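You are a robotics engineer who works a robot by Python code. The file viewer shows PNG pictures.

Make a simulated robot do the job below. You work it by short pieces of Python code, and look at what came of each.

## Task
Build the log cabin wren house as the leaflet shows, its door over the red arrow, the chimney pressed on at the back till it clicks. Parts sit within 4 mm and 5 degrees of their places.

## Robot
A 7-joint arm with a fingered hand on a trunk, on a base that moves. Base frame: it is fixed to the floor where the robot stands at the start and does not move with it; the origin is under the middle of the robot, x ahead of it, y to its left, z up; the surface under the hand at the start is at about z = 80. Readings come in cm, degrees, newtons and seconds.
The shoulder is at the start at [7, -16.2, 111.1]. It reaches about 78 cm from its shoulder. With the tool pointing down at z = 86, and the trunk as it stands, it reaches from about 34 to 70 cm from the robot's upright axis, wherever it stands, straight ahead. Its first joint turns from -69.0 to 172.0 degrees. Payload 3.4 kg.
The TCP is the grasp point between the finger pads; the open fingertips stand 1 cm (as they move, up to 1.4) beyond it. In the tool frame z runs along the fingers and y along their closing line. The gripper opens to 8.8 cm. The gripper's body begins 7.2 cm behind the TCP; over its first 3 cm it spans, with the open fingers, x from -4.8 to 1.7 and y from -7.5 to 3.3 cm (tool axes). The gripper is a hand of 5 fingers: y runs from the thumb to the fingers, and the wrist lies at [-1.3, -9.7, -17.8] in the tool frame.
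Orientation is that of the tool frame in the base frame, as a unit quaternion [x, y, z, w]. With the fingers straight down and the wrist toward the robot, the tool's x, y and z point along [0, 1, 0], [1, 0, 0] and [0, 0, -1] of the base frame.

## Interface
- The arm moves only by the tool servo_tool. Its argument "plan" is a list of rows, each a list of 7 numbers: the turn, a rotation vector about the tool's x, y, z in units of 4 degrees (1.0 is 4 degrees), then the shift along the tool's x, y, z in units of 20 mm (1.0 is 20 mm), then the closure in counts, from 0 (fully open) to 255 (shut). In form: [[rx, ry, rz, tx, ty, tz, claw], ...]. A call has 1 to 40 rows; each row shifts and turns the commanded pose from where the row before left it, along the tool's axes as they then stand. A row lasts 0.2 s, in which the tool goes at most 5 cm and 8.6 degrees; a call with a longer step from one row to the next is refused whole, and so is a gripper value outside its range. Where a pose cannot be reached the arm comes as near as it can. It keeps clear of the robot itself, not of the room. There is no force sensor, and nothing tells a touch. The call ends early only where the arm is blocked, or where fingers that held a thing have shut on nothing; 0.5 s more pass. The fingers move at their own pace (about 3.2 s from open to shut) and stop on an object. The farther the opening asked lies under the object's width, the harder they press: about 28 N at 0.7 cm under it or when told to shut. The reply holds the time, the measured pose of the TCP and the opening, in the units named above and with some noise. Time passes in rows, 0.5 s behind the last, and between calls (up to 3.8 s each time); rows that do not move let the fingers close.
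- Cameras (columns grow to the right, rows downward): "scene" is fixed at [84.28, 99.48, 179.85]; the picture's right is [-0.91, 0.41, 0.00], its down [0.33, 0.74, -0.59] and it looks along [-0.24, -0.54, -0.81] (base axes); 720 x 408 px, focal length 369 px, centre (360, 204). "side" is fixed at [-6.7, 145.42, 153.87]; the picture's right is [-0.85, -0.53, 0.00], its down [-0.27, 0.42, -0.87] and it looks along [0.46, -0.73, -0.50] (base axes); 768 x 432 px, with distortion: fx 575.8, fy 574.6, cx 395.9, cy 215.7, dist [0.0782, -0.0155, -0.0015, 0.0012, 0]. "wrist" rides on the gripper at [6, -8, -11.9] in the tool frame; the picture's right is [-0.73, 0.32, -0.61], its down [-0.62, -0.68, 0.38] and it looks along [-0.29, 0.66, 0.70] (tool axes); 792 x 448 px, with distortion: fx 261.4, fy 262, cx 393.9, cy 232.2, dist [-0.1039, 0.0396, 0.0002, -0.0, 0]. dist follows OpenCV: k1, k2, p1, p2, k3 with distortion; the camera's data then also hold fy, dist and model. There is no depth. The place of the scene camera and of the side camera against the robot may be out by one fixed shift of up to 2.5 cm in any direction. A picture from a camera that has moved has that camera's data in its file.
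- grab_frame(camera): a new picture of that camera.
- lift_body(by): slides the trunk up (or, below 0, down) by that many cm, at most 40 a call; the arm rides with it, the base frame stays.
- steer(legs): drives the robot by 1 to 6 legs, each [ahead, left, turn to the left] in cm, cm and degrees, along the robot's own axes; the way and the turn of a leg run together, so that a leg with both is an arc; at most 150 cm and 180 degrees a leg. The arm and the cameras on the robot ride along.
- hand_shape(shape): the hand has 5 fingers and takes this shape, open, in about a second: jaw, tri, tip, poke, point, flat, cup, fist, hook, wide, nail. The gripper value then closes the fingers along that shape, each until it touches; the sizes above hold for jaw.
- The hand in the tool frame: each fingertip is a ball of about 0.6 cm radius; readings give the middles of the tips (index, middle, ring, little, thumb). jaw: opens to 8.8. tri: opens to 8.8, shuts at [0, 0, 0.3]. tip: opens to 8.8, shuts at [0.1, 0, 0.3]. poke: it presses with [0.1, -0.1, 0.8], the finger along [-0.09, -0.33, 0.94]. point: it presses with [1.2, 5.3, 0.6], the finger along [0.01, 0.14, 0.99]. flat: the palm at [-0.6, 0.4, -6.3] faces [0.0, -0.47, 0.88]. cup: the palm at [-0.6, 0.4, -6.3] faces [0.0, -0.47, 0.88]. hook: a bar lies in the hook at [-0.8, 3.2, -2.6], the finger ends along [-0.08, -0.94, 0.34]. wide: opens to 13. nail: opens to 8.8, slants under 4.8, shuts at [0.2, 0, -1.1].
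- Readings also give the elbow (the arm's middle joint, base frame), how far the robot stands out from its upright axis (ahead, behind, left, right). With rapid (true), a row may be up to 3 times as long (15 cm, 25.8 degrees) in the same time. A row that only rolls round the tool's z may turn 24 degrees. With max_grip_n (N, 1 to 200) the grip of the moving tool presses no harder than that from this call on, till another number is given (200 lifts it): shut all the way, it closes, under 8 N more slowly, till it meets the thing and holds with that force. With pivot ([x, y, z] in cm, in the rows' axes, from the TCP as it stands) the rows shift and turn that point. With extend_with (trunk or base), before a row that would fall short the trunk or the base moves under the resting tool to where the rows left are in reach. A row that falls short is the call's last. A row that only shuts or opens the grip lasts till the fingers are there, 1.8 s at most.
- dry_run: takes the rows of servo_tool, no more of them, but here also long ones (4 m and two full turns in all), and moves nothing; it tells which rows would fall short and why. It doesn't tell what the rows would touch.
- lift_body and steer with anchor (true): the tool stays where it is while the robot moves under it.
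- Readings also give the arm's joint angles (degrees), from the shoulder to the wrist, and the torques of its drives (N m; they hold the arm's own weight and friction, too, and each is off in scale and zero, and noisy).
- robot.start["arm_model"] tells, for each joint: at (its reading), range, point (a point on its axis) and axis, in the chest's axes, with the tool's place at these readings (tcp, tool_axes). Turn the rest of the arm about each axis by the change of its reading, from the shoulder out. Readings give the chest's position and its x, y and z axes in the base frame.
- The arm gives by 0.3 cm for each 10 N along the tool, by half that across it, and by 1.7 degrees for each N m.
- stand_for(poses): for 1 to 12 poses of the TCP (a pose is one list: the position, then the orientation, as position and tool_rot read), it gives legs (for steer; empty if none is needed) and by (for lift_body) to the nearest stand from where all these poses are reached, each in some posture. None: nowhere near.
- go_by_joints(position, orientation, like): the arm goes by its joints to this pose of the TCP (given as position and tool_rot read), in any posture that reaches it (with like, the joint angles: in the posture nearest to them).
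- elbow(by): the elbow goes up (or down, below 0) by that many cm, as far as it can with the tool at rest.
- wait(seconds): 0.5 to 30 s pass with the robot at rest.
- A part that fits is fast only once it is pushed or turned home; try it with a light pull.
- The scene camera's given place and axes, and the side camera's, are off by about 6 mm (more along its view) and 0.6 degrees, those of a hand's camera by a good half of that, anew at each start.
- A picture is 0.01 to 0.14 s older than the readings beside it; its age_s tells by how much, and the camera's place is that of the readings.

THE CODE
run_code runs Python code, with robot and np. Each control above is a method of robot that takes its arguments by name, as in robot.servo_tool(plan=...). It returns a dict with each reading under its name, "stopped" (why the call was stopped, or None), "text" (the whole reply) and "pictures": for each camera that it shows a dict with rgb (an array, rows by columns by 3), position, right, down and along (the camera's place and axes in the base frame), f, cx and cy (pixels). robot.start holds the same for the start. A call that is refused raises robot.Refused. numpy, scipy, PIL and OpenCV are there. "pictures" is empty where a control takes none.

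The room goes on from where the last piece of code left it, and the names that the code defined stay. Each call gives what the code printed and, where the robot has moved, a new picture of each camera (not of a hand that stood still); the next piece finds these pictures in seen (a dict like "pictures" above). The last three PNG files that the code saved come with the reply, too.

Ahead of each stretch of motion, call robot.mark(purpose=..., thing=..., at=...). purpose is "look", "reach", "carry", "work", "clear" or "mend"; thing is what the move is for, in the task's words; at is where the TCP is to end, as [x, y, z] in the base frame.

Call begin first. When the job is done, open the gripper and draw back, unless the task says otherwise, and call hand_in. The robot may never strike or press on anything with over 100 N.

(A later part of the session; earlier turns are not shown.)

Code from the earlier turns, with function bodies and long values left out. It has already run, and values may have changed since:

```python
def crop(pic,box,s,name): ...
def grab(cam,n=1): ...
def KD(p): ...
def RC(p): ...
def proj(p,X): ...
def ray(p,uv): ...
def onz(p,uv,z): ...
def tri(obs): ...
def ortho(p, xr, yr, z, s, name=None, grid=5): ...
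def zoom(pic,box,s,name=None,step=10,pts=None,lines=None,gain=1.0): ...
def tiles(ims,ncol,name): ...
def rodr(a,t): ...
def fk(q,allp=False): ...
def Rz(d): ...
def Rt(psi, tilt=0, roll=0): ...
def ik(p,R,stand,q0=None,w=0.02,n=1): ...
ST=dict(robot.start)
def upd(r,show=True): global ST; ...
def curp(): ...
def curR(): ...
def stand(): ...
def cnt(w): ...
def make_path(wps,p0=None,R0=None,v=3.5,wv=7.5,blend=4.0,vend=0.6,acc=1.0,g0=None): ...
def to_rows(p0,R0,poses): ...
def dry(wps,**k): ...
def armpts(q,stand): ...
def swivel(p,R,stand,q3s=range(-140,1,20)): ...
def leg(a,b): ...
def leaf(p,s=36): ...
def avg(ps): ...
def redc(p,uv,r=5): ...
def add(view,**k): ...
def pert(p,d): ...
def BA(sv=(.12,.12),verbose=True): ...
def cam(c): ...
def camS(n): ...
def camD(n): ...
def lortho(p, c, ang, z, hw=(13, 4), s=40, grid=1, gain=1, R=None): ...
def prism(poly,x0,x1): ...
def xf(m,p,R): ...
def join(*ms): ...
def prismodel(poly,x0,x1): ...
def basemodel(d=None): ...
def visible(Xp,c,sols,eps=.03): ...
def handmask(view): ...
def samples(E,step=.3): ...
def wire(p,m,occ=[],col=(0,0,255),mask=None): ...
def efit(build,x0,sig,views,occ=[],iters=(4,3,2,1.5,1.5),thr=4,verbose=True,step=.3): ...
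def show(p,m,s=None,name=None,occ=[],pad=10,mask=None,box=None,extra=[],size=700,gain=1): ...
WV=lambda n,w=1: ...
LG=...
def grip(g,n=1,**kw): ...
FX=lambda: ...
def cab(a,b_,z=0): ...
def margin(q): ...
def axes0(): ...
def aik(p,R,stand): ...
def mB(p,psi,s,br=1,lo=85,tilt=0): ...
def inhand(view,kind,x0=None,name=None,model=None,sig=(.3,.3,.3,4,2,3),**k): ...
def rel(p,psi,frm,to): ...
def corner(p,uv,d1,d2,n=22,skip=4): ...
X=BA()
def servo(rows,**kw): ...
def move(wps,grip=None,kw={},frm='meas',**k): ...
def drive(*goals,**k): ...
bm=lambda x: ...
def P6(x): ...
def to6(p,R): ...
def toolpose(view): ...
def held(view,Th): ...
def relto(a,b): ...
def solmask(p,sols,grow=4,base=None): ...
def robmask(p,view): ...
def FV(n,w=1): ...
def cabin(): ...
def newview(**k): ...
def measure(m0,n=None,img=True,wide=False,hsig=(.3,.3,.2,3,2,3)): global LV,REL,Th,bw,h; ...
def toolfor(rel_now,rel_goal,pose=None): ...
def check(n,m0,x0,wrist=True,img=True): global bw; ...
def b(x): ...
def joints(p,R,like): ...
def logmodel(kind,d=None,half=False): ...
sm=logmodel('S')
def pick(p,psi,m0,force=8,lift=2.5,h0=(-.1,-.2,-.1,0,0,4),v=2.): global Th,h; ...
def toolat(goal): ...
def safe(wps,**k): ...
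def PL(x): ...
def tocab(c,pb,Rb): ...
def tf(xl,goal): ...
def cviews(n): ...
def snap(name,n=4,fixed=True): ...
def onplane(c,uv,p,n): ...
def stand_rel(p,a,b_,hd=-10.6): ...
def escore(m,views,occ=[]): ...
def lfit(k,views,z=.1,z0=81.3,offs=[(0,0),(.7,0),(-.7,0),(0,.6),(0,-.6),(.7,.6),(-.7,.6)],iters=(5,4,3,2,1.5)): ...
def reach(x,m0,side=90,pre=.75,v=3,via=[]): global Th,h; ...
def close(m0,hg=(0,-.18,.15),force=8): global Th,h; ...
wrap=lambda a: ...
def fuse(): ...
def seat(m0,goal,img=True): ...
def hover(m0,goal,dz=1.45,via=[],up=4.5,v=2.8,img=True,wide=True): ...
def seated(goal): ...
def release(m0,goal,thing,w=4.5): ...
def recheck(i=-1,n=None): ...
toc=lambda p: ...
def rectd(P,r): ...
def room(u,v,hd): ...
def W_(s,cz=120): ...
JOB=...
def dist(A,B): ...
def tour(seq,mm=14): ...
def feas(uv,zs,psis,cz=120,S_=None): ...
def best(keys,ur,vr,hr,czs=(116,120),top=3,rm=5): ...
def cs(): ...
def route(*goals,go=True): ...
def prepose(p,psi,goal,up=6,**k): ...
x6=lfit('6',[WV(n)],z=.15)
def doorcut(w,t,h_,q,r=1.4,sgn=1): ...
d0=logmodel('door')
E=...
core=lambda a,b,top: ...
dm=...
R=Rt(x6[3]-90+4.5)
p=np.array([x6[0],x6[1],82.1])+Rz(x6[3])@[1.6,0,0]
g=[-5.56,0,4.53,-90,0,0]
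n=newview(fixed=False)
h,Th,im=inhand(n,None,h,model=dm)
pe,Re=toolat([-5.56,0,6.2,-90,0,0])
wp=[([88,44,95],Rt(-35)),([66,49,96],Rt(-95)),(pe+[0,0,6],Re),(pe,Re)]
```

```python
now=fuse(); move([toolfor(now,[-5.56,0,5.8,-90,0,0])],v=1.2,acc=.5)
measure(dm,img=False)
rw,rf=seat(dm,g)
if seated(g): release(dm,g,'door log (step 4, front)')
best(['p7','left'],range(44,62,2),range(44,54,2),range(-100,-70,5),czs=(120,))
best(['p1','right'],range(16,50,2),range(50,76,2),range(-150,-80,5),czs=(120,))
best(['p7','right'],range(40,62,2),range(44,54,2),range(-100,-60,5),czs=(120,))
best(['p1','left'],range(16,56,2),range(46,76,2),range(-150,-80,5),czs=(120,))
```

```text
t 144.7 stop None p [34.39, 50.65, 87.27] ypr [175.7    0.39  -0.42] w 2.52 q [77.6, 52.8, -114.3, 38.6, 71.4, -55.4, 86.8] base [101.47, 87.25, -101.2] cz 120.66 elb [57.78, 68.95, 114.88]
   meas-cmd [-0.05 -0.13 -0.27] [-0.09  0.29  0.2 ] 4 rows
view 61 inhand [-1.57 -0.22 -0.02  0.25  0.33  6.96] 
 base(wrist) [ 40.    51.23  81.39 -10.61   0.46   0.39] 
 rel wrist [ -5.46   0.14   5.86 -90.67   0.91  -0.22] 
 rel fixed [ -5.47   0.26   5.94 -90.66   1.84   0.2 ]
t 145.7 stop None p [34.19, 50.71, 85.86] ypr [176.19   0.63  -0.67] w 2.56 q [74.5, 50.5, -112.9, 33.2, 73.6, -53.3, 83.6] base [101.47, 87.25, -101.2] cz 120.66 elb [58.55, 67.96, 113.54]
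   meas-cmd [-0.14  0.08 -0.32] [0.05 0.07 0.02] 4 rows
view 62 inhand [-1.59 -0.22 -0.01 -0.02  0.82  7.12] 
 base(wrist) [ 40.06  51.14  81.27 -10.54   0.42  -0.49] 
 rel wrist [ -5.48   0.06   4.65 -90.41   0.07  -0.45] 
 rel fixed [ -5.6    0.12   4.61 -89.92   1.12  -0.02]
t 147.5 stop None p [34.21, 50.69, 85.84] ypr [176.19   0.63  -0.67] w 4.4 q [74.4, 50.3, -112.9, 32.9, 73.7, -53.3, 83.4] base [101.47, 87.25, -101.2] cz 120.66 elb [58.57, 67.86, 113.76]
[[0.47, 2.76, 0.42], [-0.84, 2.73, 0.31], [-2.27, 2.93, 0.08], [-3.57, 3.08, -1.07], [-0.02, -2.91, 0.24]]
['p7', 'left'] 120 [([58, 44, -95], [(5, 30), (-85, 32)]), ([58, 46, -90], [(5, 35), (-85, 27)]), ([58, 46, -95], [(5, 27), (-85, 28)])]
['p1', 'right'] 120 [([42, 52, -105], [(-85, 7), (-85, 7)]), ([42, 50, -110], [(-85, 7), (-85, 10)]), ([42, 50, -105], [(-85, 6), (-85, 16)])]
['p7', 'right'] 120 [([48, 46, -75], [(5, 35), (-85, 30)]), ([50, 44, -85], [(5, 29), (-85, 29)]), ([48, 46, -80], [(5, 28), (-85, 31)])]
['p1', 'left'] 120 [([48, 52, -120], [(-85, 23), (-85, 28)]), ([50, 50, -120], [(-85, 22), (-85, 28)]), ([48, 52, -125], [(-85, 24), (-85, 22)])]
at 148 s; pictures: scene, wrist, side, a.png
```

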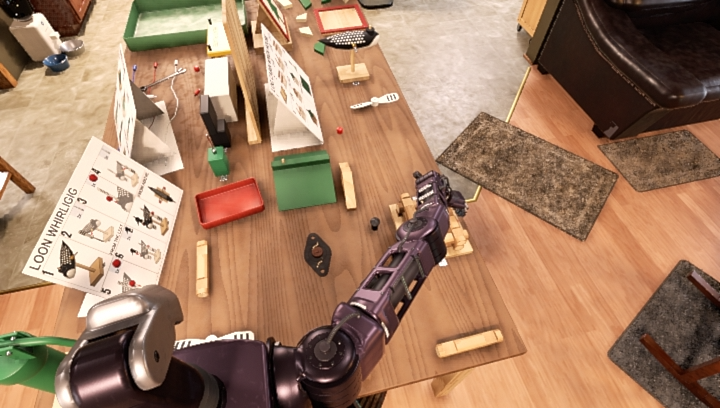

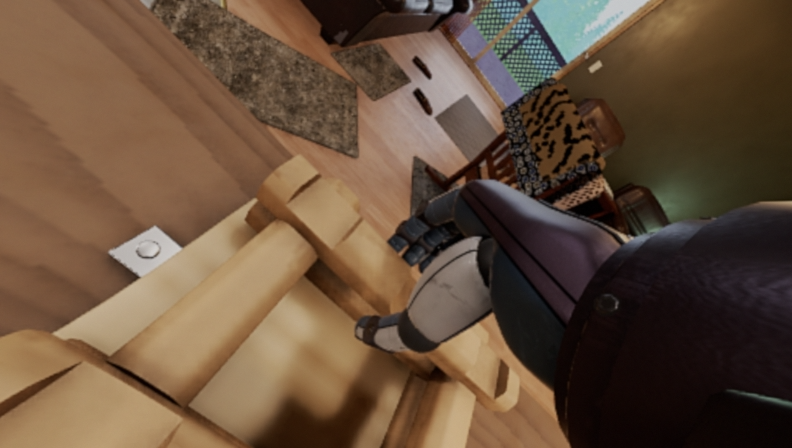

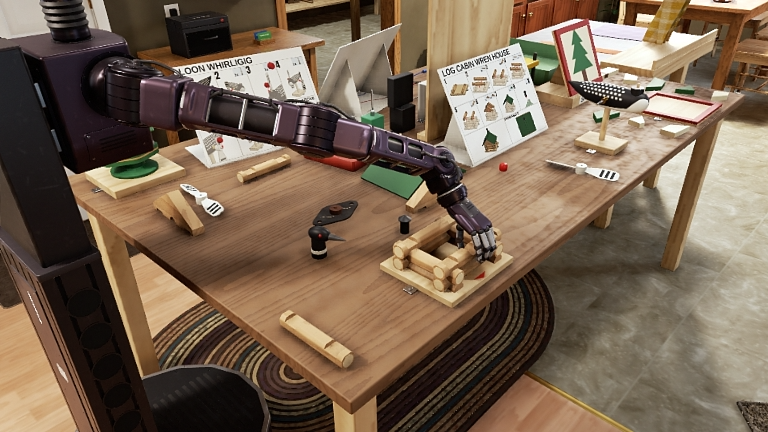

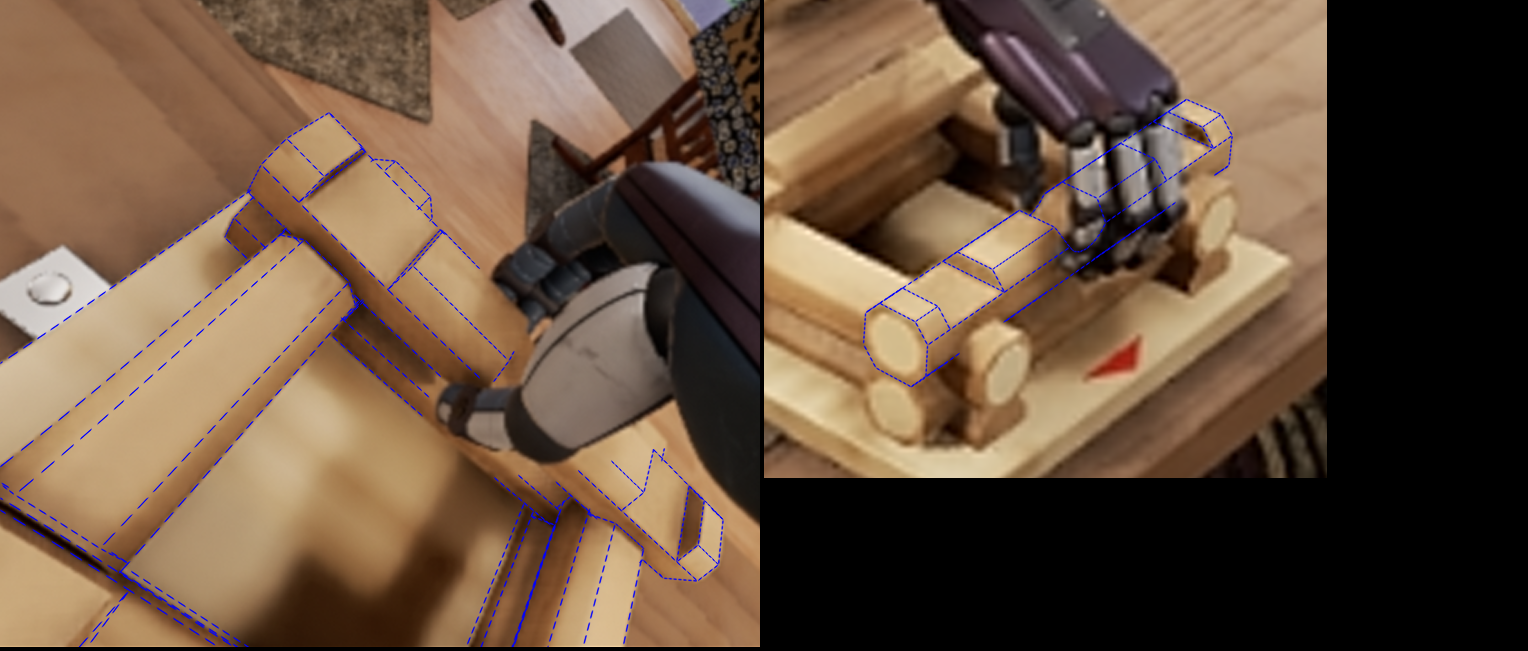

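```python
SD=(48,52,-120)
robot.mark(purpose='reach',thing='short log (step 5)',at=[48.8,85.9,81.5])
prepose([48.8,85.9,94],-95.5,SD,up=6.5)
route(SD)
recheck()
n=newview(); LG['1'][1:3]=[48.7,85.9]; x1=lfit('1',[WV(n)],z=.15)
reach(x1,sm,side=-90)
assert abs(h[0])<.6 and abs(h[1]+.15)<.5 and .4<h[2]<1.4
close(sm)
```

```text
t 151.9 stop None p [62.77, 57.57, 94.22] ypr [-66.1   -0.27   0.18] w 4.4 q [99.7, 92.5, -118.4, 117.6, 89.6, -38.2, -13.5] base [101.47, 87.25, -101.2] cz 120.26 elb [53.52, 88.62, 118.96]
   meas-cmd [-0.21 -0.11 -0.15] [-0.13 -0.21  0.03] 20 rows
clearance [np.float64(7.2)] hand [[10.0, 23.0, 13.0], [2.0, 36.0, 13.0]]
legs [[-2.9, -6.5, -29.4]]
t 154.3 stop None p [48.28, 85.94, 94.3] ypr [-95.73  -0.33   0.25] w 4.4 q [100.1, 95.4, -116.9, 123.9, 83.5, -40.2, -7.0] base [97.16, 92.86, -130.4] cz 120.37 elb [56.73, 118.54, 118.86]
stand [  48.3   52.2 -119.8]
part 5 [ -5.56   0.13   4.58 -89.72   1.01   0.21]
log 1 [ 48.52  85.88  81.33 -10.08] scores [np.float64(28.3), np.float64(28.3), np.float64(24.9), np.float64(18.6), np.float64(18.6), np.float64(16.1), np.float64(9.7)]
t 156.6 stop None p [48.53, 85.65, 82.32] ypr [-95.27  -0.09   0.46] w 4.4 q [82.3, 82.5, -125.6, 111.9, 64.6, -14.9, 6.1] base [97.16, 92.86, -130.4] cz 120.37 elb [53.01, 113.44, 117.64]
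   meas-cmd [ 0.02 -0.11  0.12] [-0.14 -0.45  0.3 ] 7 rows
fit [ 0.07 -0.2   0.99 -0.02 -0.55  4.79] sd [0.01 0.01 0.01 0.37 0.14 0.1 ] [(245, 0.26)]
t 158.9 stop None p [48.72, 85.8, 81.39] ypr [-95.27  -0.09   0.46] w 2.38 q [79.3, 81.7, -124.4, 111.0, 61.3, -13.4, 8.9] base [97.15, 92.86, -130.4] cz 120.37 elb [52.8, 113.18, 117.38]
   meas-cmd [0.14 0.03 0.03] [-0.14 -0.45  0.3 ] 4 rows
[[0.54, 1.91, 0.29], [-1.0, 1.69, 0.39], [-2.29, 1.49, -0.05], [-3.64, 1.41, -0.98], [0.15, -1.98, 0.37]]
fit [-0.06 -0.02  0.06 -1.26 -0.62  7.89] sd [0.01 0.01 0.01 0.38 0.14 0.1 ] [(234, 0.24)]
at 159 s; pictures: scene, wrist, side, a.png
```

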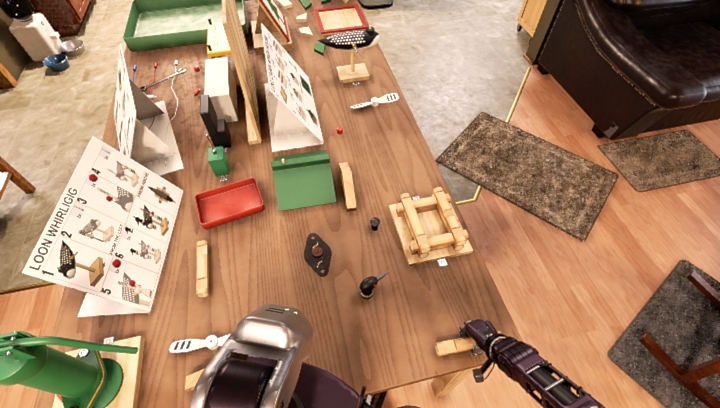

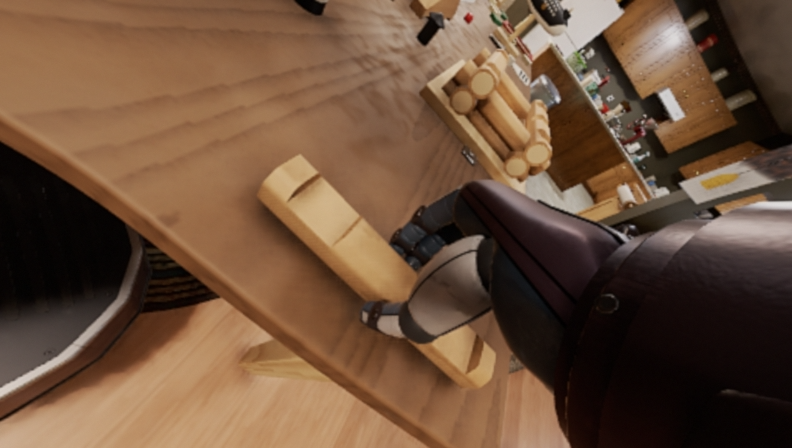

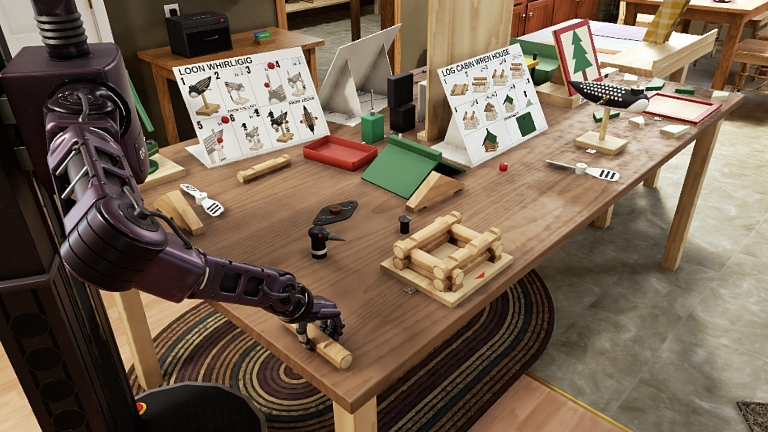

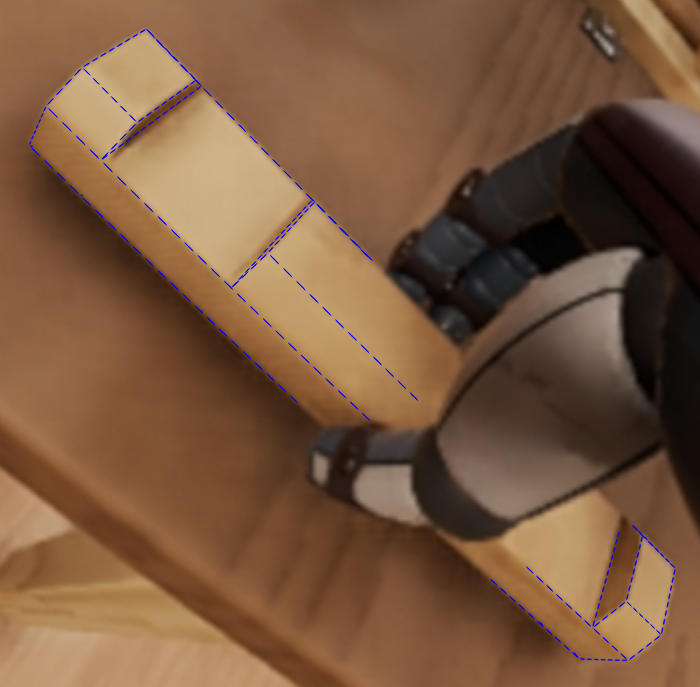

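```python
g=[-.06,7.07,6.05,0,0,0]
robot.mark(purpose='carry',thing='short log (step 5, left)',at=toolat(g)[0].tolist())
hover(sm,g,dz=1.8,via=[(curp()+[-.5,-3,10],None)],up=3.5);
```

```text
t 163.2 stop None p [41.13, 57.96, 88.93] ypr [-93.09   1.03  -0.03] w 2.38 q [82.7, 36.6, -105.3, 62.2, 104.6, -35.6, -18.7] base [97.15, 92.86, -130.4] cz 120.29 elb [50.75, 89.11, 115.73]
   meas-cmd [ 0.   -0.12 -0.21] [-0.29  0.29 -0.14] 19 rows
view 67 inhand [-0.04 -0.03  0.07 -1.49 -0.61  7.85] 
 base(wrist) [ 39.87  50.9   81.53 -10.52   0.24  -0.28] 
 rel wrist [-0.08  7.2   7.5  -0.38 -0.69  0.95] 
 rel fixed [-0.11  7.09  7.51 -0.67 -1.42  1.05]
at 163 s; pictures: scene, wrist, side, a.png
```

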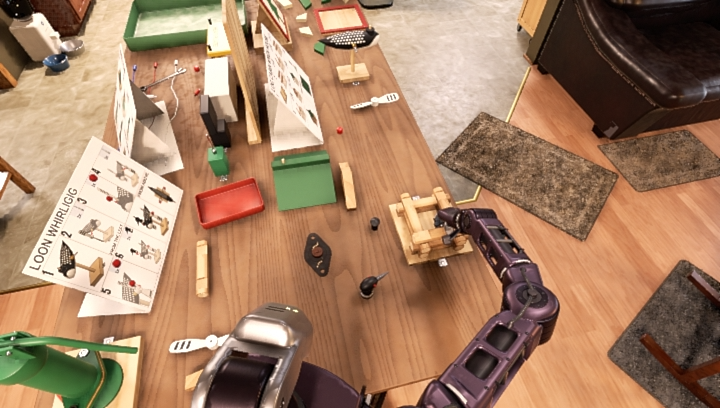

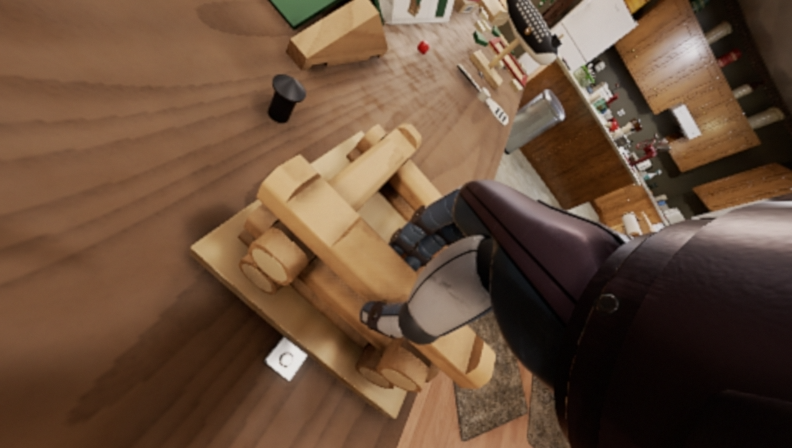

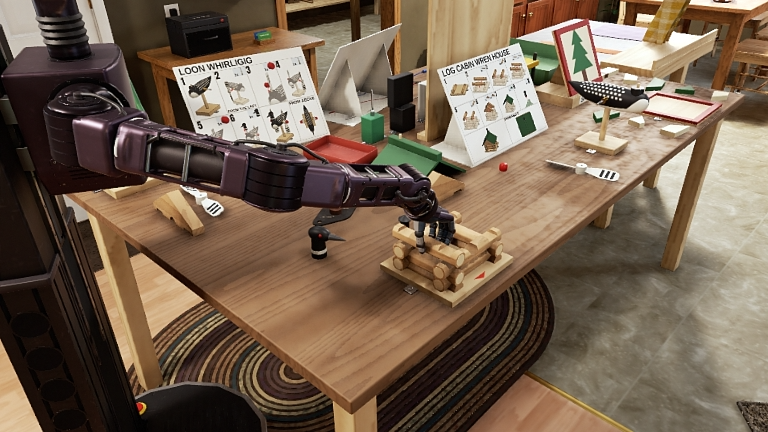

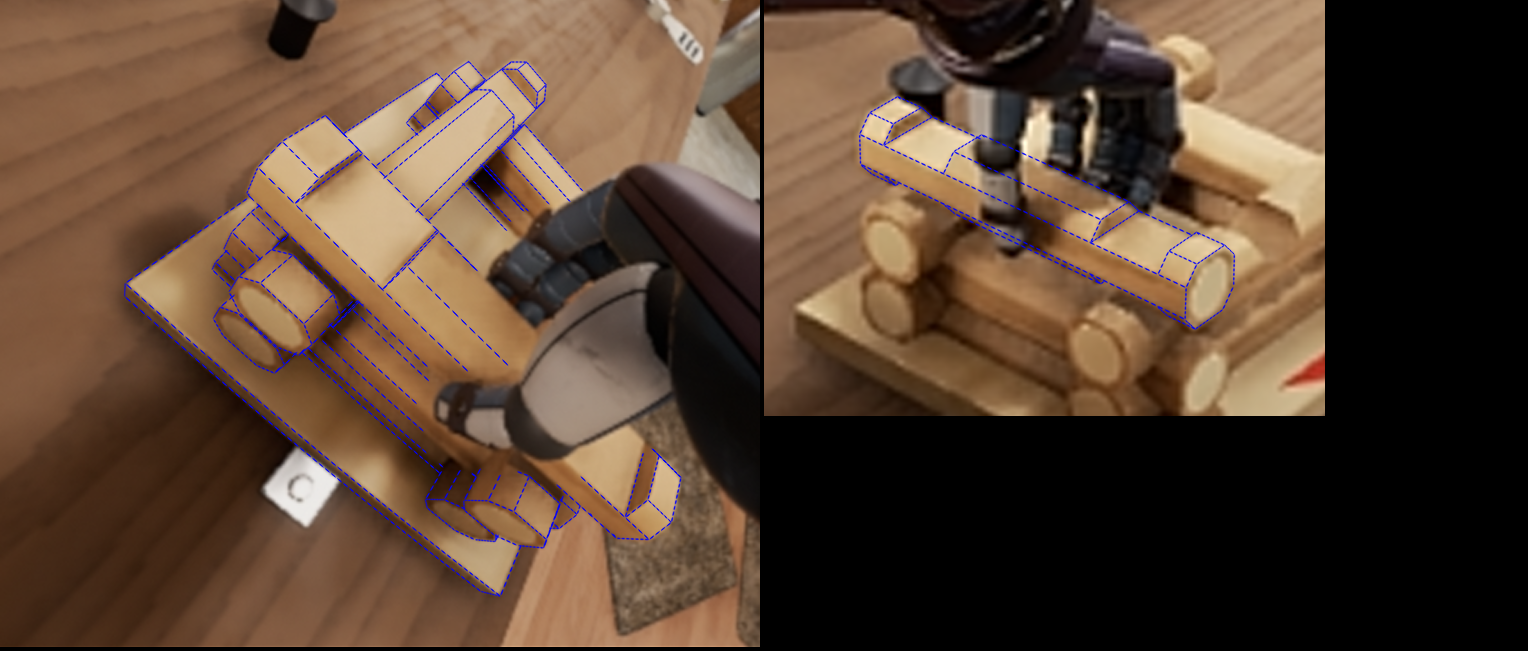

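```python
rw,rf=seat(sm,g,img=False)
assert seated(g)
release(sm,g,'short log (step 5, left)')
SE=(49,47.5,-78)
robot.mark(purpose='reach',thing='short log (step 5)',at=[107.3,36.6,81.5])
prepose([107.3,36.6,95],-5.4,SE,up=6)
route(SE)
recheck()
n=newview(); LG['7'][1:3]=[107.3,36.6]; x7=lfit('7',[WV(n)],z=.15)
reach(x7,sm,side=-90)
assert abs(h[0])<.6 and abs(h[1]+.15)<.5 and .4<h[2]<1.4
close(sm)
```

```text
t 165.2 stop None p [41.35, 58.04, 87.65] ypr [-92.74   1.28   0.89] w 2.44 q [80.2, 35.8, -103.6, 59.9, 106.3, -35.7, -21.9] base [97.15, 92.86, -130.4] cz 120.3 elb [51.01, 88.61, 114.95]
   meas-cmd [ 0.19  0.04 -0.04] [ 0.11  0.33 -0.27] 4 rows
view 68 inhand [-0.03 -0.02  0.05 -1.26 -0.58  7.78] 
 base(wrist) [ 39.89  51.05  81.34 -10.59  -0.07  -0.17] 
 rel wrist [ 0.01  7.2   6.28  0.01 -0.03 -0.1 ] 
 rel fixed [ 0.    7.15  6.19 -0.1  -0.56  0.02]
t 166.4 stop None p [41.34, 58.07, 87.67] ypr [-92.74   1.28   0.89] w 4.48 q [80.2, 35.8, -103.6, 59.8, 106.3, -35.8, -21.9] base [97.15, 92.86, -130.4] cz 120.3 elb [51.01, 88.61, 114.95]
[[0.63, 2.94, 0.39], [-0.91, 2.86, 0.27], [-2.35, 2.82, -0.04], [-3.5, 3.19, -1.0], [-0.06, -2.99, 0.34]]
t 170.8 stop None p [70.45, 47.72, 95.07] ypr [-47.08  -0.19   0.17] w 4.48 q [86.6, 11.9, -99.9, 73.7, 107.3, -46.1, -29.9] base [97.15, 92.86, -130.4] cz 120.08 elb [57.47, 77.42, 117.73]
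   meas-cmd [ 0.14 -0.05 -0.14] [ 0.08  0.08 -0.15] 16 rows
clearance [np.float64(7.5)] hand [[49.0, -3.0, 14.0], [68.0, -1.0, 14.0]]
legs [[4.7, 1.6, 41.8]]
t 173.3 stop None p [108.21, 37.03, 95.15] ypr [-4.78 -0.25 -0.07] w 4.48 q [84.4, 12.9, -98.0, 69.7, 109.8, -47.6, -35.7] base [97.14, 88.54, -88.1] cz 120.08 elb [77.53, 50.19, 116.82]
stand [ 49.1  47.9 -77.5]
part 6 [-0.04  7.11  5.96 -0.07 -0.07 -0.  ]
log 7 [107.37  36.52  81.3   80.29] scores [np.float64(30.6), np.float64(30.5), np.float64(23.4), np.float64(21.8), np.float64(21.8), np.float64(17.8), np.float64(11.6)]
t 175.3 stop None p [107.6, 36.4, 82.04] ypr [-5.35 -0.01 -0.16] w 4.48 q [68.4, 6.9, -96.6, 51.5, 109.2, -42.8, -52.3] base [97.13, 88.54, -88.1] cz 120.12 elb [80.99, 52.27, 108.09]
   meas-cmd [ 0.11 -0.11 -0.16] [-0.16  0.01 -0.15] 8 rows
fit [ 0.18 -0.17  0.68 -0.09  0.11  4.37] sd [0.01 0.01 0.01 0.33 0.15 0.11] [(254, 0.25)]
t 177.3 stop None p [107.4, 36.73, 81.56] ypr [-4.78 -0.25 -0.07] w 2.59 q [67.7, 6.8, -96.3, 51.1, 109.3, -42.9, -53.6] base [97.13, 88.54, -88.1] cz 120.12 elb [81.11, 52.09, 107.79]
   meas-cmd [-0.11  0.05 -0.11] [-0.09 -0.24 -0.  ] 4 rows
[[0.54, 1.94, 0.26], [-0.87, 1.89, 0.33], [-2.4, 1.65, -0.02], [-3.63, 1.45, -0.93], [0.1, -1.84, 0.19]]
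fit [-0.01  0.13  0.25  0.8   0.04  7.58] sd [0.01 0.01 0.01 0.4  0.15 0.12] [(220, 0.26)]
at 177 s; pictures: scene, wrist, side, a.png
```

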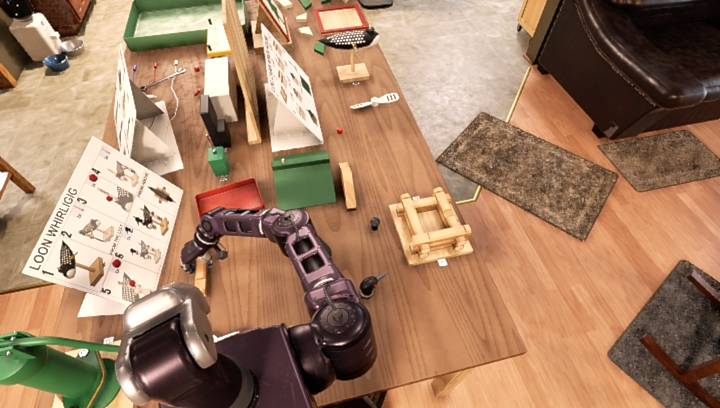

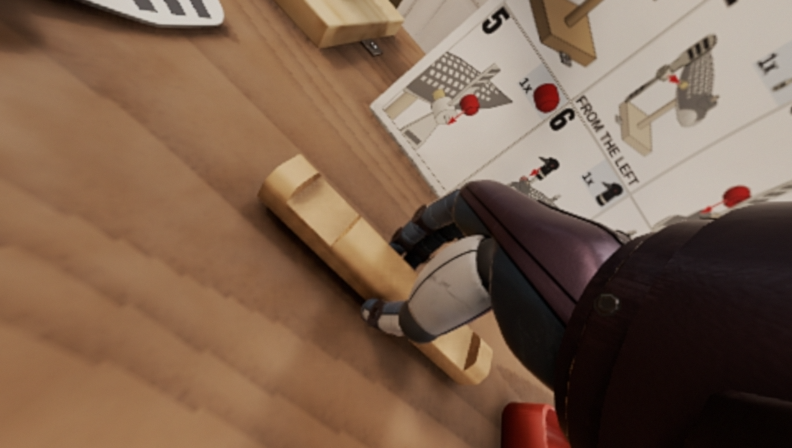

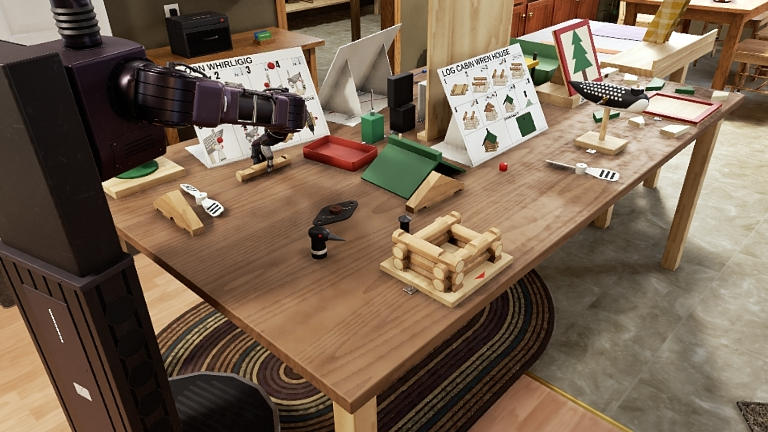

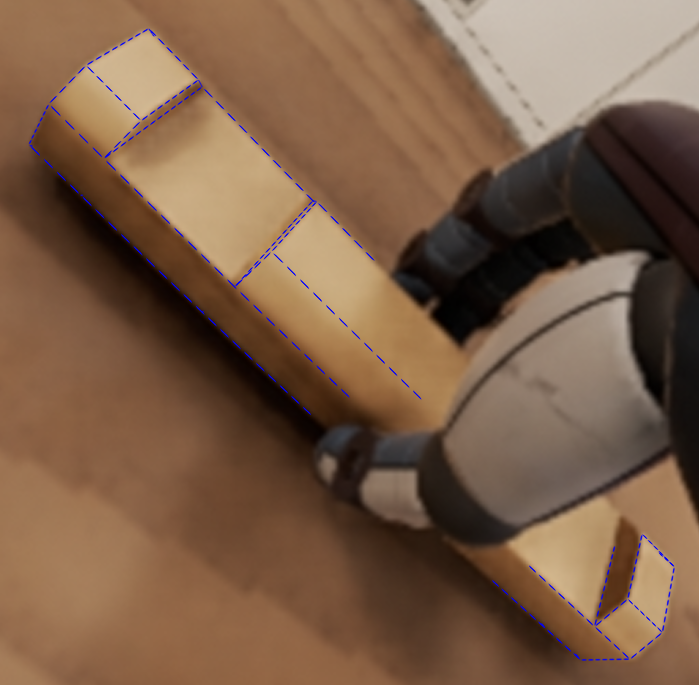

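```python
g=[-.06,-6.93,6.0,0,0,0]
robot.mark(purpose='carry',thing='short log (step 5, right)',at=toolat(g)[0].tolist())
hover(sm,g,dz=1.8,via=[(curp()+[-1,.5,8],None),([84,42,94],Rt(-40))],up=4);
```

```text
t 184.8 stop None p [38.55, 44.09, 89.75] ypr [-92.98  -0.59  -0.67] w 2.49 q [85.9, 80.0, -119.2, 56.3, 135.5, -30.6, -42.4] base [97.13, 88.54, -88.1] cz 120.1 elb [51.34, 71.97, 118.01]
   meas-cmd [-0.17 -0.22 -0.04] [0.14 0.33 0.03] 34 rows
view 73 inhand [ 0.04  0.18  0.34 -0.4  -3.26  7.39] 
 base(wrist) [ 39.86  51.02  81.43 -10.44   0.14  -0.02] 
 rel wrist [ 0.05 -7.23  7.99  0.03 -1.26  3.75] 
 rel fixed [-0.06 -7.01  8.05  0.76 -1.41  2.66]
at 185 s; pictures: scene, wrist, side, a.png
```

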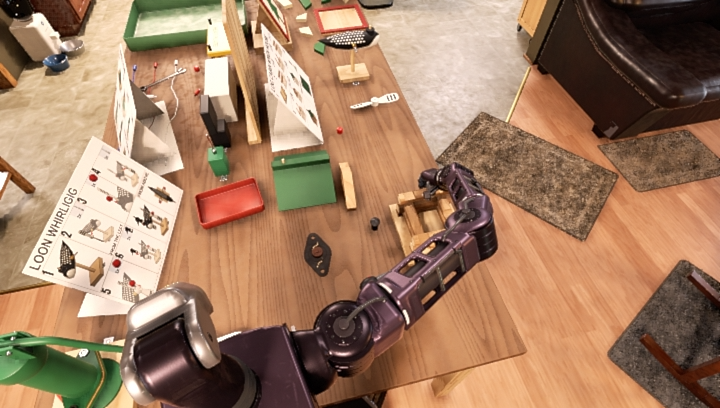

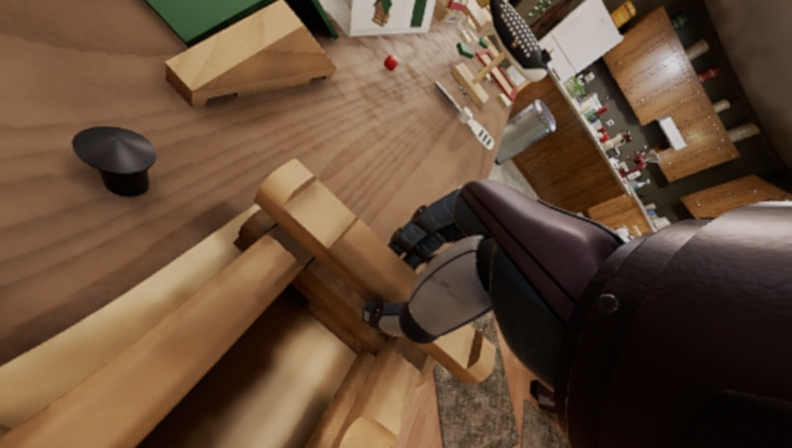

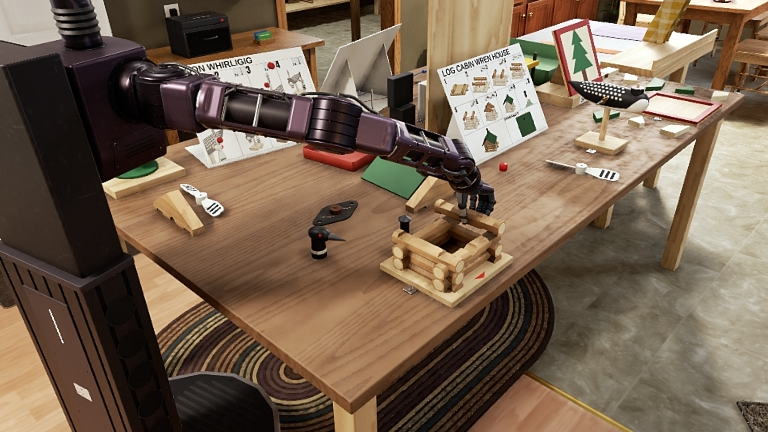

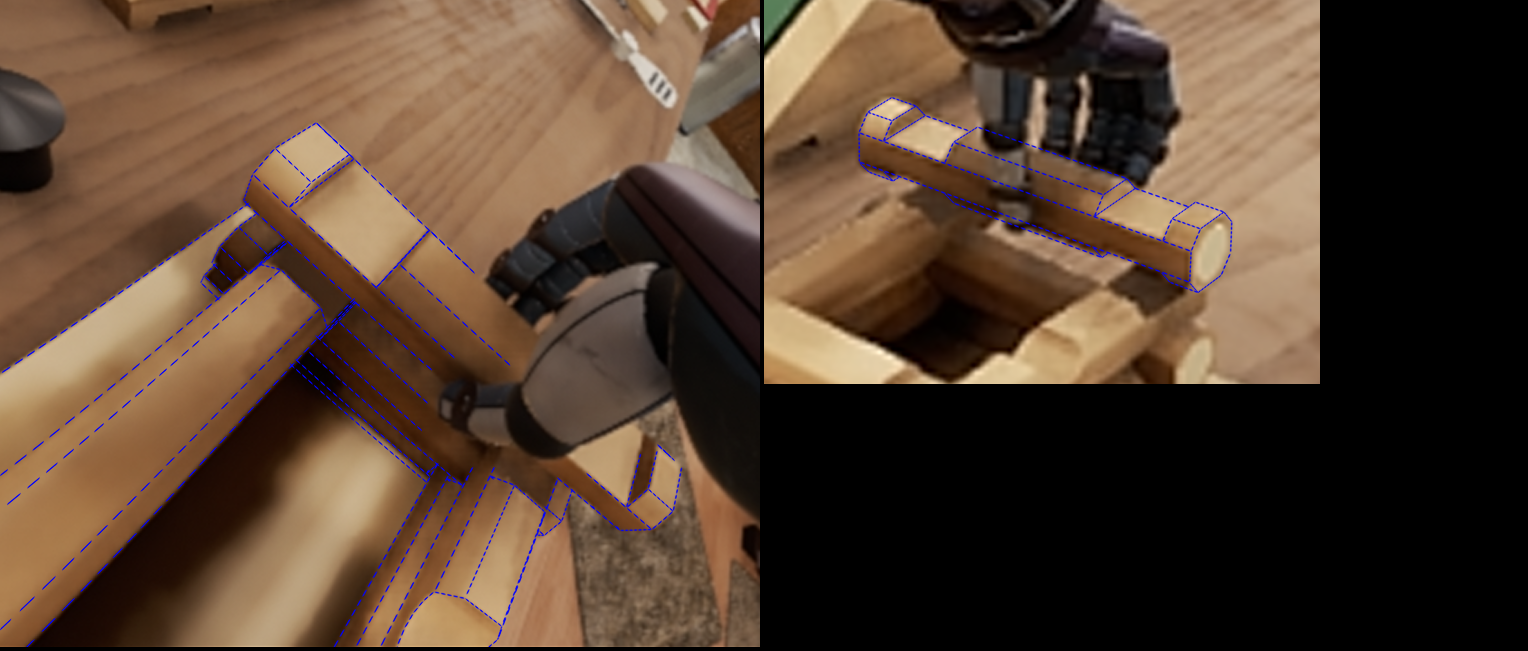

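```python
now=fuse(); move([toolfor(now,[-.06,-6.93,7.15,0,0,0])],v=.5,vend=.4,wv=2)
measure(sm,img=False)
rw,rf=seat(sm,g)
if seated(g): release(sm,g,'short log (step 5, right)')
# gable model: x along its length, y through it, z up from its underside
GD=dict(L=20,T=3,he=1.8,ha=8.6,nd=.75)
def gablemodel(door=False,d=None):
    d=d or GD; l,t,he,ha,nd=d['L']/2,d['T']/2,d['he'],d['ha'],d['nd']; a,b_=7-1.66,7+1.66
    mid=[(1.4*np.cos(k),1.4*np.sin(k)) for k in np.radians(np.linspace(0,180,9))] if door else []
    P=[(-l,0),(-l,he),(0,ha),(l,he),(l,0),(b_,0),(b_,nd),(a,nd),(a,0)]+mid+[(-a,0),(-a,nd),(-b_,nd),(-b_,0)]
    E=[]
    for i,(x,z) in enumerate(P):
        x2,z2=P[(i+1)%len(P)]
        for y in(-t,t): E.append([(x,y,z),(x2,y,z2)])
        if abs(x)>1.39 or z>2: E.append([(x,-t,z),(x,t,z)])
    pr=lambda poly:np.array([(x,y,z) for y in(-t,t) for x,z in poly])
    box=lambda x0,x1,z0,z1:pr([(x0,z0),(x0,z1),(x1,z1),(x1,z0)])
    sol=[pr([(-l,1.4),(-l,he),(0,ha),(l,he),(l,1.4)]),box(-l,-b_,0,1.5),box(b_,l,0,1.5),box(-l,-1.4,nd,1.5),box(1.4,l,nd,1.5)]+([box(-a,-1.4,0,1.5),box(1.4,a,0,1.5)] if door else [box(-a,a,0,1.5)])
    return np.array(E,float),sol
def b(x):
    d=dict(GD); d.update(L=x[0],T=x[1],he=x[2],ha=x[3])
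    return join(xf(gablemodel(False,d),[x[5],x[6],x[4]],Rz(x[7])),xf(gablemodel(True,d),[x[8],x[9],x[4]],Rz(x[10])))
print(tri([(cam('S'),(218.5,361.5)),(cam('D'),(178.5,189.5))]),tri([(cam('1'),(102,226)),(cam('D'),(441,173.5))]))
xg=efit(b,[20,3,1.9,7.8,79.8,56.95,24.6,76,106,67.5,-15.5],[.2,.1,.2,.6,.1,.4,.4,2,.4,.4,2],FX(),iters=(4,3,2,1.5))
GD.update(he=xg[2],ha=xg[3])
tiles([show(cam('D'),xf(gablemodel(True),[xg[8],xg[9],xg[4]],Rz(xg[10])),size=450),show(cam('1'),xf(gablemodel(),[xg[5],xg[6],xg[4]],Rz(xg[7])),size=500),show(cam('73'),xf(gablemodel(),[xg[5],xg[6],xg[4]],Rz(xg[7])),size=500)],3,'b.png')
```

```text
t 186.3 stop None p [38.69, 44.33, 88.87] ypr [-92.89  -1.2    2.55] w 2.49 q [80.9, 78.7, -116.9, 52.1, 146.6, -32.7, -50.5] base [97.13, 88.54, -88.1] cz 120.1 elb [51.4, 71.34, 117.15]
   meas-cmd [ 0.01 -0.22 -0.06] [-0.03  0.51  0.44] 2 rows
view 74 inhand [-0.03  0.09  0.25  0.26 -1.73  6.35] 
 base(wrist) [ 39.96  51.06  81.32 -10.55  -0.18  -0.12] 
 rel wrist [-0.02 -6.9   7.21  1.2  -0.49 -0.82] 
 rel fixed [-0.09 -6.77  7.19  1.26 -0.74 -0.97]
t 187.9 stop None p [38.54, 44.09, 87.7] ypr [-94.49  -1.06   2.22] w 2.49 q [78.3, 77.6, -116.7, 51.2, 148.5, -30.5, -50.6] base [97.13, 88.54, -88.1] cz 120.1 elb [51.33, 71.04, 116.59]
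   meas-cmd [-0.13 -0.38 -0.03] [-0.03 -0.01  0.06] 3 rows
view 75 inhand [-0.02  0.09  0.25  0.47 -2.03  6.24] 
 base(wrist) [ 39.9   51.12  81.3  -10.43  -0.11  -0.01] 
 rel wrist [-0.12 -7.01  6.05 -0.3  -0.4  -0.19] 
 rel fixed [-0.13 -6.96  6.04  0.07 -0.27 -0.25]
t 189.1 stop None p [38.53, 44.07, 87.69] ypr [-94.49  -1.06   2.22] w 4.42 q [78.3, 77.5, -116.6, 51.2, 148.5, -30.5, -50.7] base [97.13, 88.54, -88.1] cz 120.1 elb [51.33, 71.04, 116.59]
[[0.45, 2.74, 0.44], [-0.89, 2.84, 0.28], [-2.32, 2.91, -0.06], [-3.62, 2.96, -0.99], [0.04, -2.92, 0.25]]
(array([106.33,  66.17,  87.49]), [0.07, 0.07]) (array([55.5 , 24.87, 87.96]), [0.01, 0.01])
fit [ 19.99   3.     1.84   8.05  79.91  56.91  24.63  75.76 106.25  67.94
 -12.71] sd [0.08 0.04 0.07 0.07 0.05 0.04 0.07 0.35 0.05 0.03 0.19] [(418, 0.25), (390, 0.24)]
at 189 s; pictures: scene, wrist, side, a.png, b.png
```

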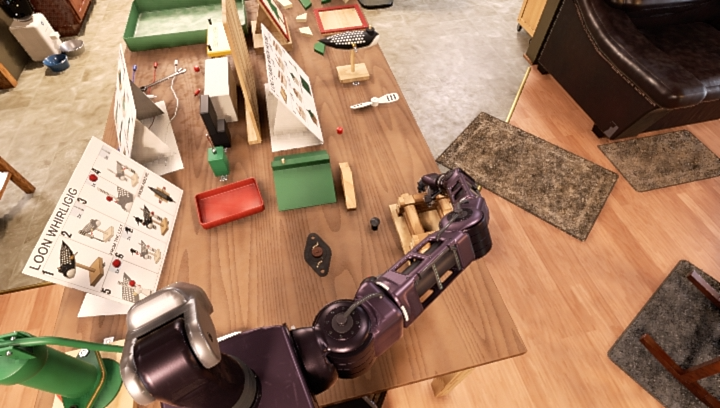

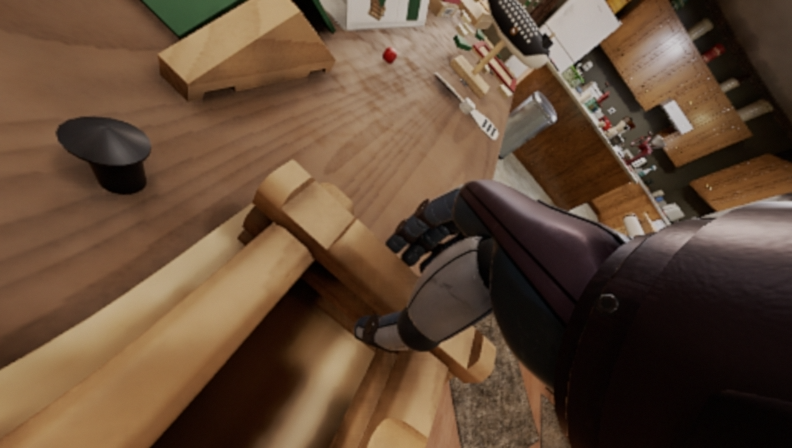

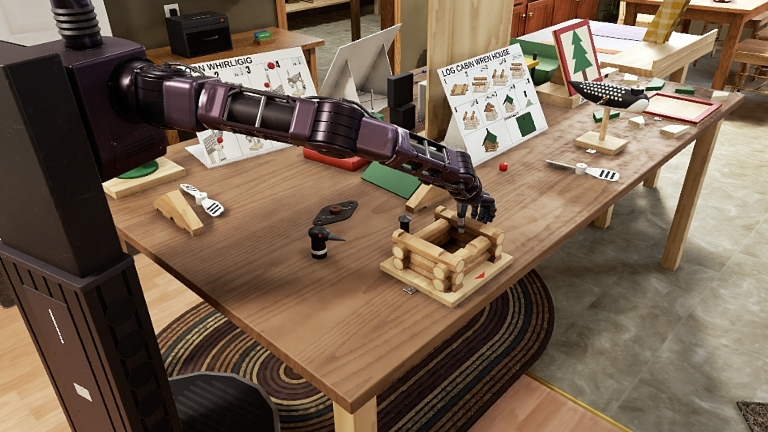

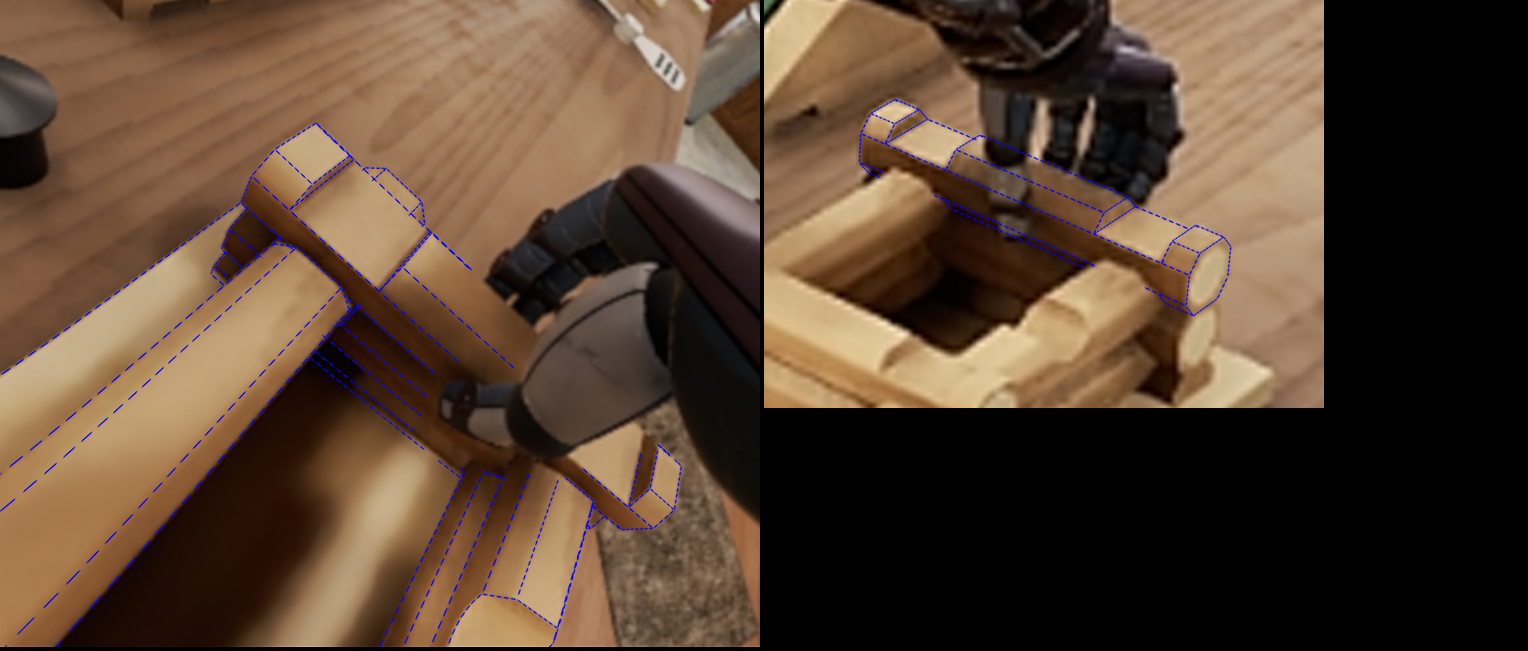

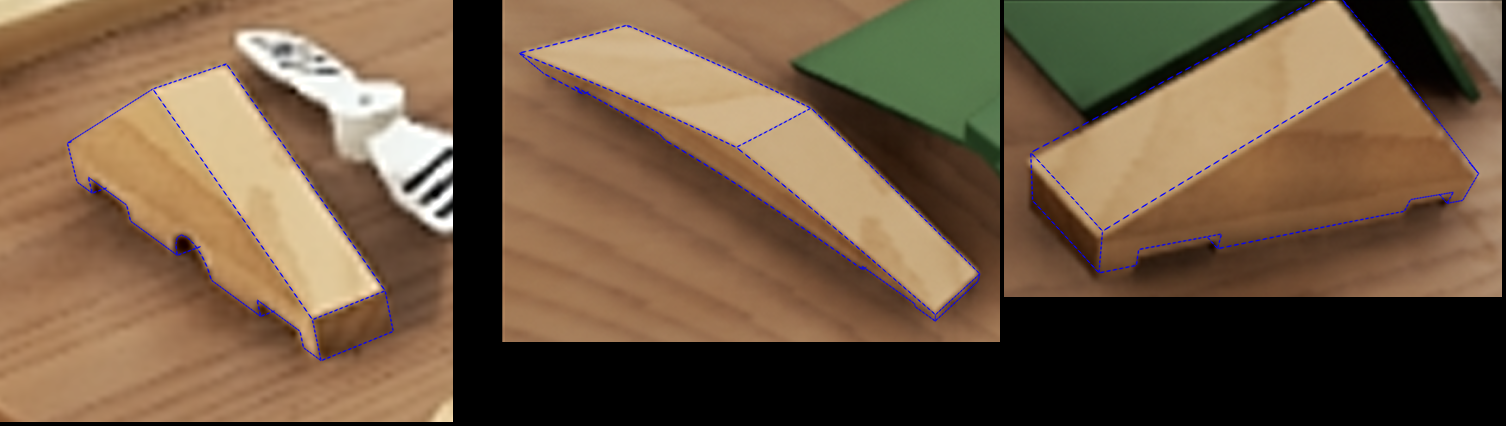

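```python
gdm=gablemodel(True); gpm=gablemodel()
print(toc([xg[8],xg[9],0]),toc([xg[5],xg[6],0]),toc((X['ridgeLF']+X['ridgeRB'])/2),toc(X['chim']))
JOB.update(pg=((61.8,29.7),(84.5,99),(92,)),gf=((-5.5,.3),(92,99),(4,)),pp=((21.3,-22),(84.5,99),(0,)),gb=((5.5,.3),(92,99),(4,)),pr=((35.2,-29),(88.7,106),(92,-88)),rf=((0,.3),(97,106),(94,-86)))
best(['pg'],range(24,42,2),range(50,66,2),range(-60,-15,5),czs=(120,125))
best(['gf','pp','gb'],range(-50,-24,3),range(-40,50,4),range(-50,41,10),czs=(120,126))
best(['pp','gb'],range(-50,-20,3),range(-40,30,4),range(-40,41,10),czs=(120,126))
best(['pr','rf'],range(-36,-10,2),range(-60,0,3),range(-30,61,10),czs=(120,126))
best(['gf'],range(-54,-24,3),range(10,60,4),range(-50,1,10),czs=(120,))
```

```text
[ 61.8   29.35 -81.38] [ 21.27 -22.29 -81.38] [ 35.13 -29.15   8.37] [16.38 -4.05  3.27]
['pg'] 120 [([36, 58, -30], [(92, 23)]), ([38, 58, -30], [(92, 22)]), ([30, 58, -30], [(92, 22)])]
['pg'] 125 [([36, 58, -30], [(92, 26)]), ([34, 58, -30], [(92, 25)]), ([38, 58, -30], [(92, 25)])]
['gf', 'pp', 'gb'] 120 [([-47, -16, 10], [(4, 15), (0, 23), (4, 21)]), ([-44, -8, 0], [(4, 15), (0, 27), (4, 21)]), ([-47, -32, 30], [(4, 14), (0, 23), (4, 16)])]
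['gf', 'pp', 'gb'] 126 [([-47, -32, 30], [(4, 14), (0, 16), (4, 17)]), ([-47, -24, 20], [(4, 14), (0, 16), (4, 18)]), ([-47, -36, 40], [(4, 13), (0, 20), (4, 16)])]
['pp', 'gb'] 120 [([-41, 4, -10], [(0, 23), (4, 21)]), ([-38, 4, -20], [(0, 23), (4, 21)]), ([-47, -16, 10], [(0, 23), (4, 21)])]
['pp', 'gb'] 126 [([-38, 8, -10], [(0, 20), (4, 18)]), ([-47, -20, 20], [(0, 21), (4, 18)]), ([-47, -16, 20], [(0, 23), (4, 18)])]
['pr', 'rf'] 120 [([-24, -45, 40], [(92, 28), (94, 26)]), ([-22, -36, 30], [(92, 27), (94, 26)]), ([-26, -45, 40], [(92, 25), (94, 28)])]
['pr', 'rf'] 126 [([-24, -42, 40], [(92, 30), (94, 30)]), ([-24, -39, 40], [(92, 29), (94, 33)]), ([-24, -33, 30], [(92, 28), (94, 30)])]
['gf'] 120 [([-45, 38, -50], [(4, 40)]), ([-45, 42, -50], [(4, 40)]), ([-51, 38, -40], [(4, 40)])]
at 189 s; pictures: none, as the robot has not moved
```

```python
SF=(36,58,-30)
robot.mark(purpose='reach',thing='door gable (step 6)',at=[106.5,68.4,84.4])
prepose([106.5,68.4,96],81.5,SF,up=6)
route(SF)
recheck()
n=newview()
def gfit(m0,x0,views,offs=[(0,0),(.5,0),(-.5,0),(0,.5),(0,-.5)],iters=(8,6,4,3,2,1.5),z=.15):
    b=lambda x:xf(m0,x[:3],Rz(x[3])); out=[]
    for o in offs:
        x=efit(b,np.r_[np.array(x0[:3])+Rz(x0[3])@[o[0],o[1],0],x0[3]],[.6,.6,z,2],views,iters=iters,verbose=False); out.append((escore(b(x),views),x))
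    out.sort(key=lambda a:-a[0]); print('fit',out[0][1],'scores',[round(float(a[0]),1) for a in out]); return out[0][1]
xd=gfit(gdm,[106.5,68.4,79.88,-12.7],[WV(n)])
show(cam(n),xf(gdm,xd[:3],Rz(xd[3])),name='a.png',mask=handmask(n),size=600);
```

```text
t 194.0 stop None p [86.89, 52.16, 96.02] ypr [34.21  0.15  0.05] w 4.43 q [85.5, 52.1, -98.4, 109.3, 120.2, -67.0, -74.8] base [97.13, 88.54, -88.1] cz 120.11 elb [59.04, 58.94, 117.56]
   meas-cmd [-0.21  0.08 -0.01] [-0.08  0.14  0.27] 22 rows
clearance [np.float64(5.9)] hand [[56.0, 19.0, 15.0], [61.0, 30.0, 15.0]]
legs [[-16.2, -4.7, 47.5]]
t 196.7 stop None p [106.05, 69.32, 95.97] ypr [81.98  0.24  0.1 ] w 4.43 q [85.8, 54.5, -98.3, 111.8, 119.9, -66.7, -74.9] base [86.0, 100.96, -39.9] cz 119.94 elb [81.17, 52.9, 118.01]
stand [ 35.8  58.1 -29.3]
part 7 [-0.12 -6.96  5.99 -0.18 -0.88  0.25]
fit [106.72  68.5   79.94 -12.65] scores [34.2, 34.1, 34.1, 34.0, 34.0]
at 197 s; pictures: scene, wrist, side, a.png
```

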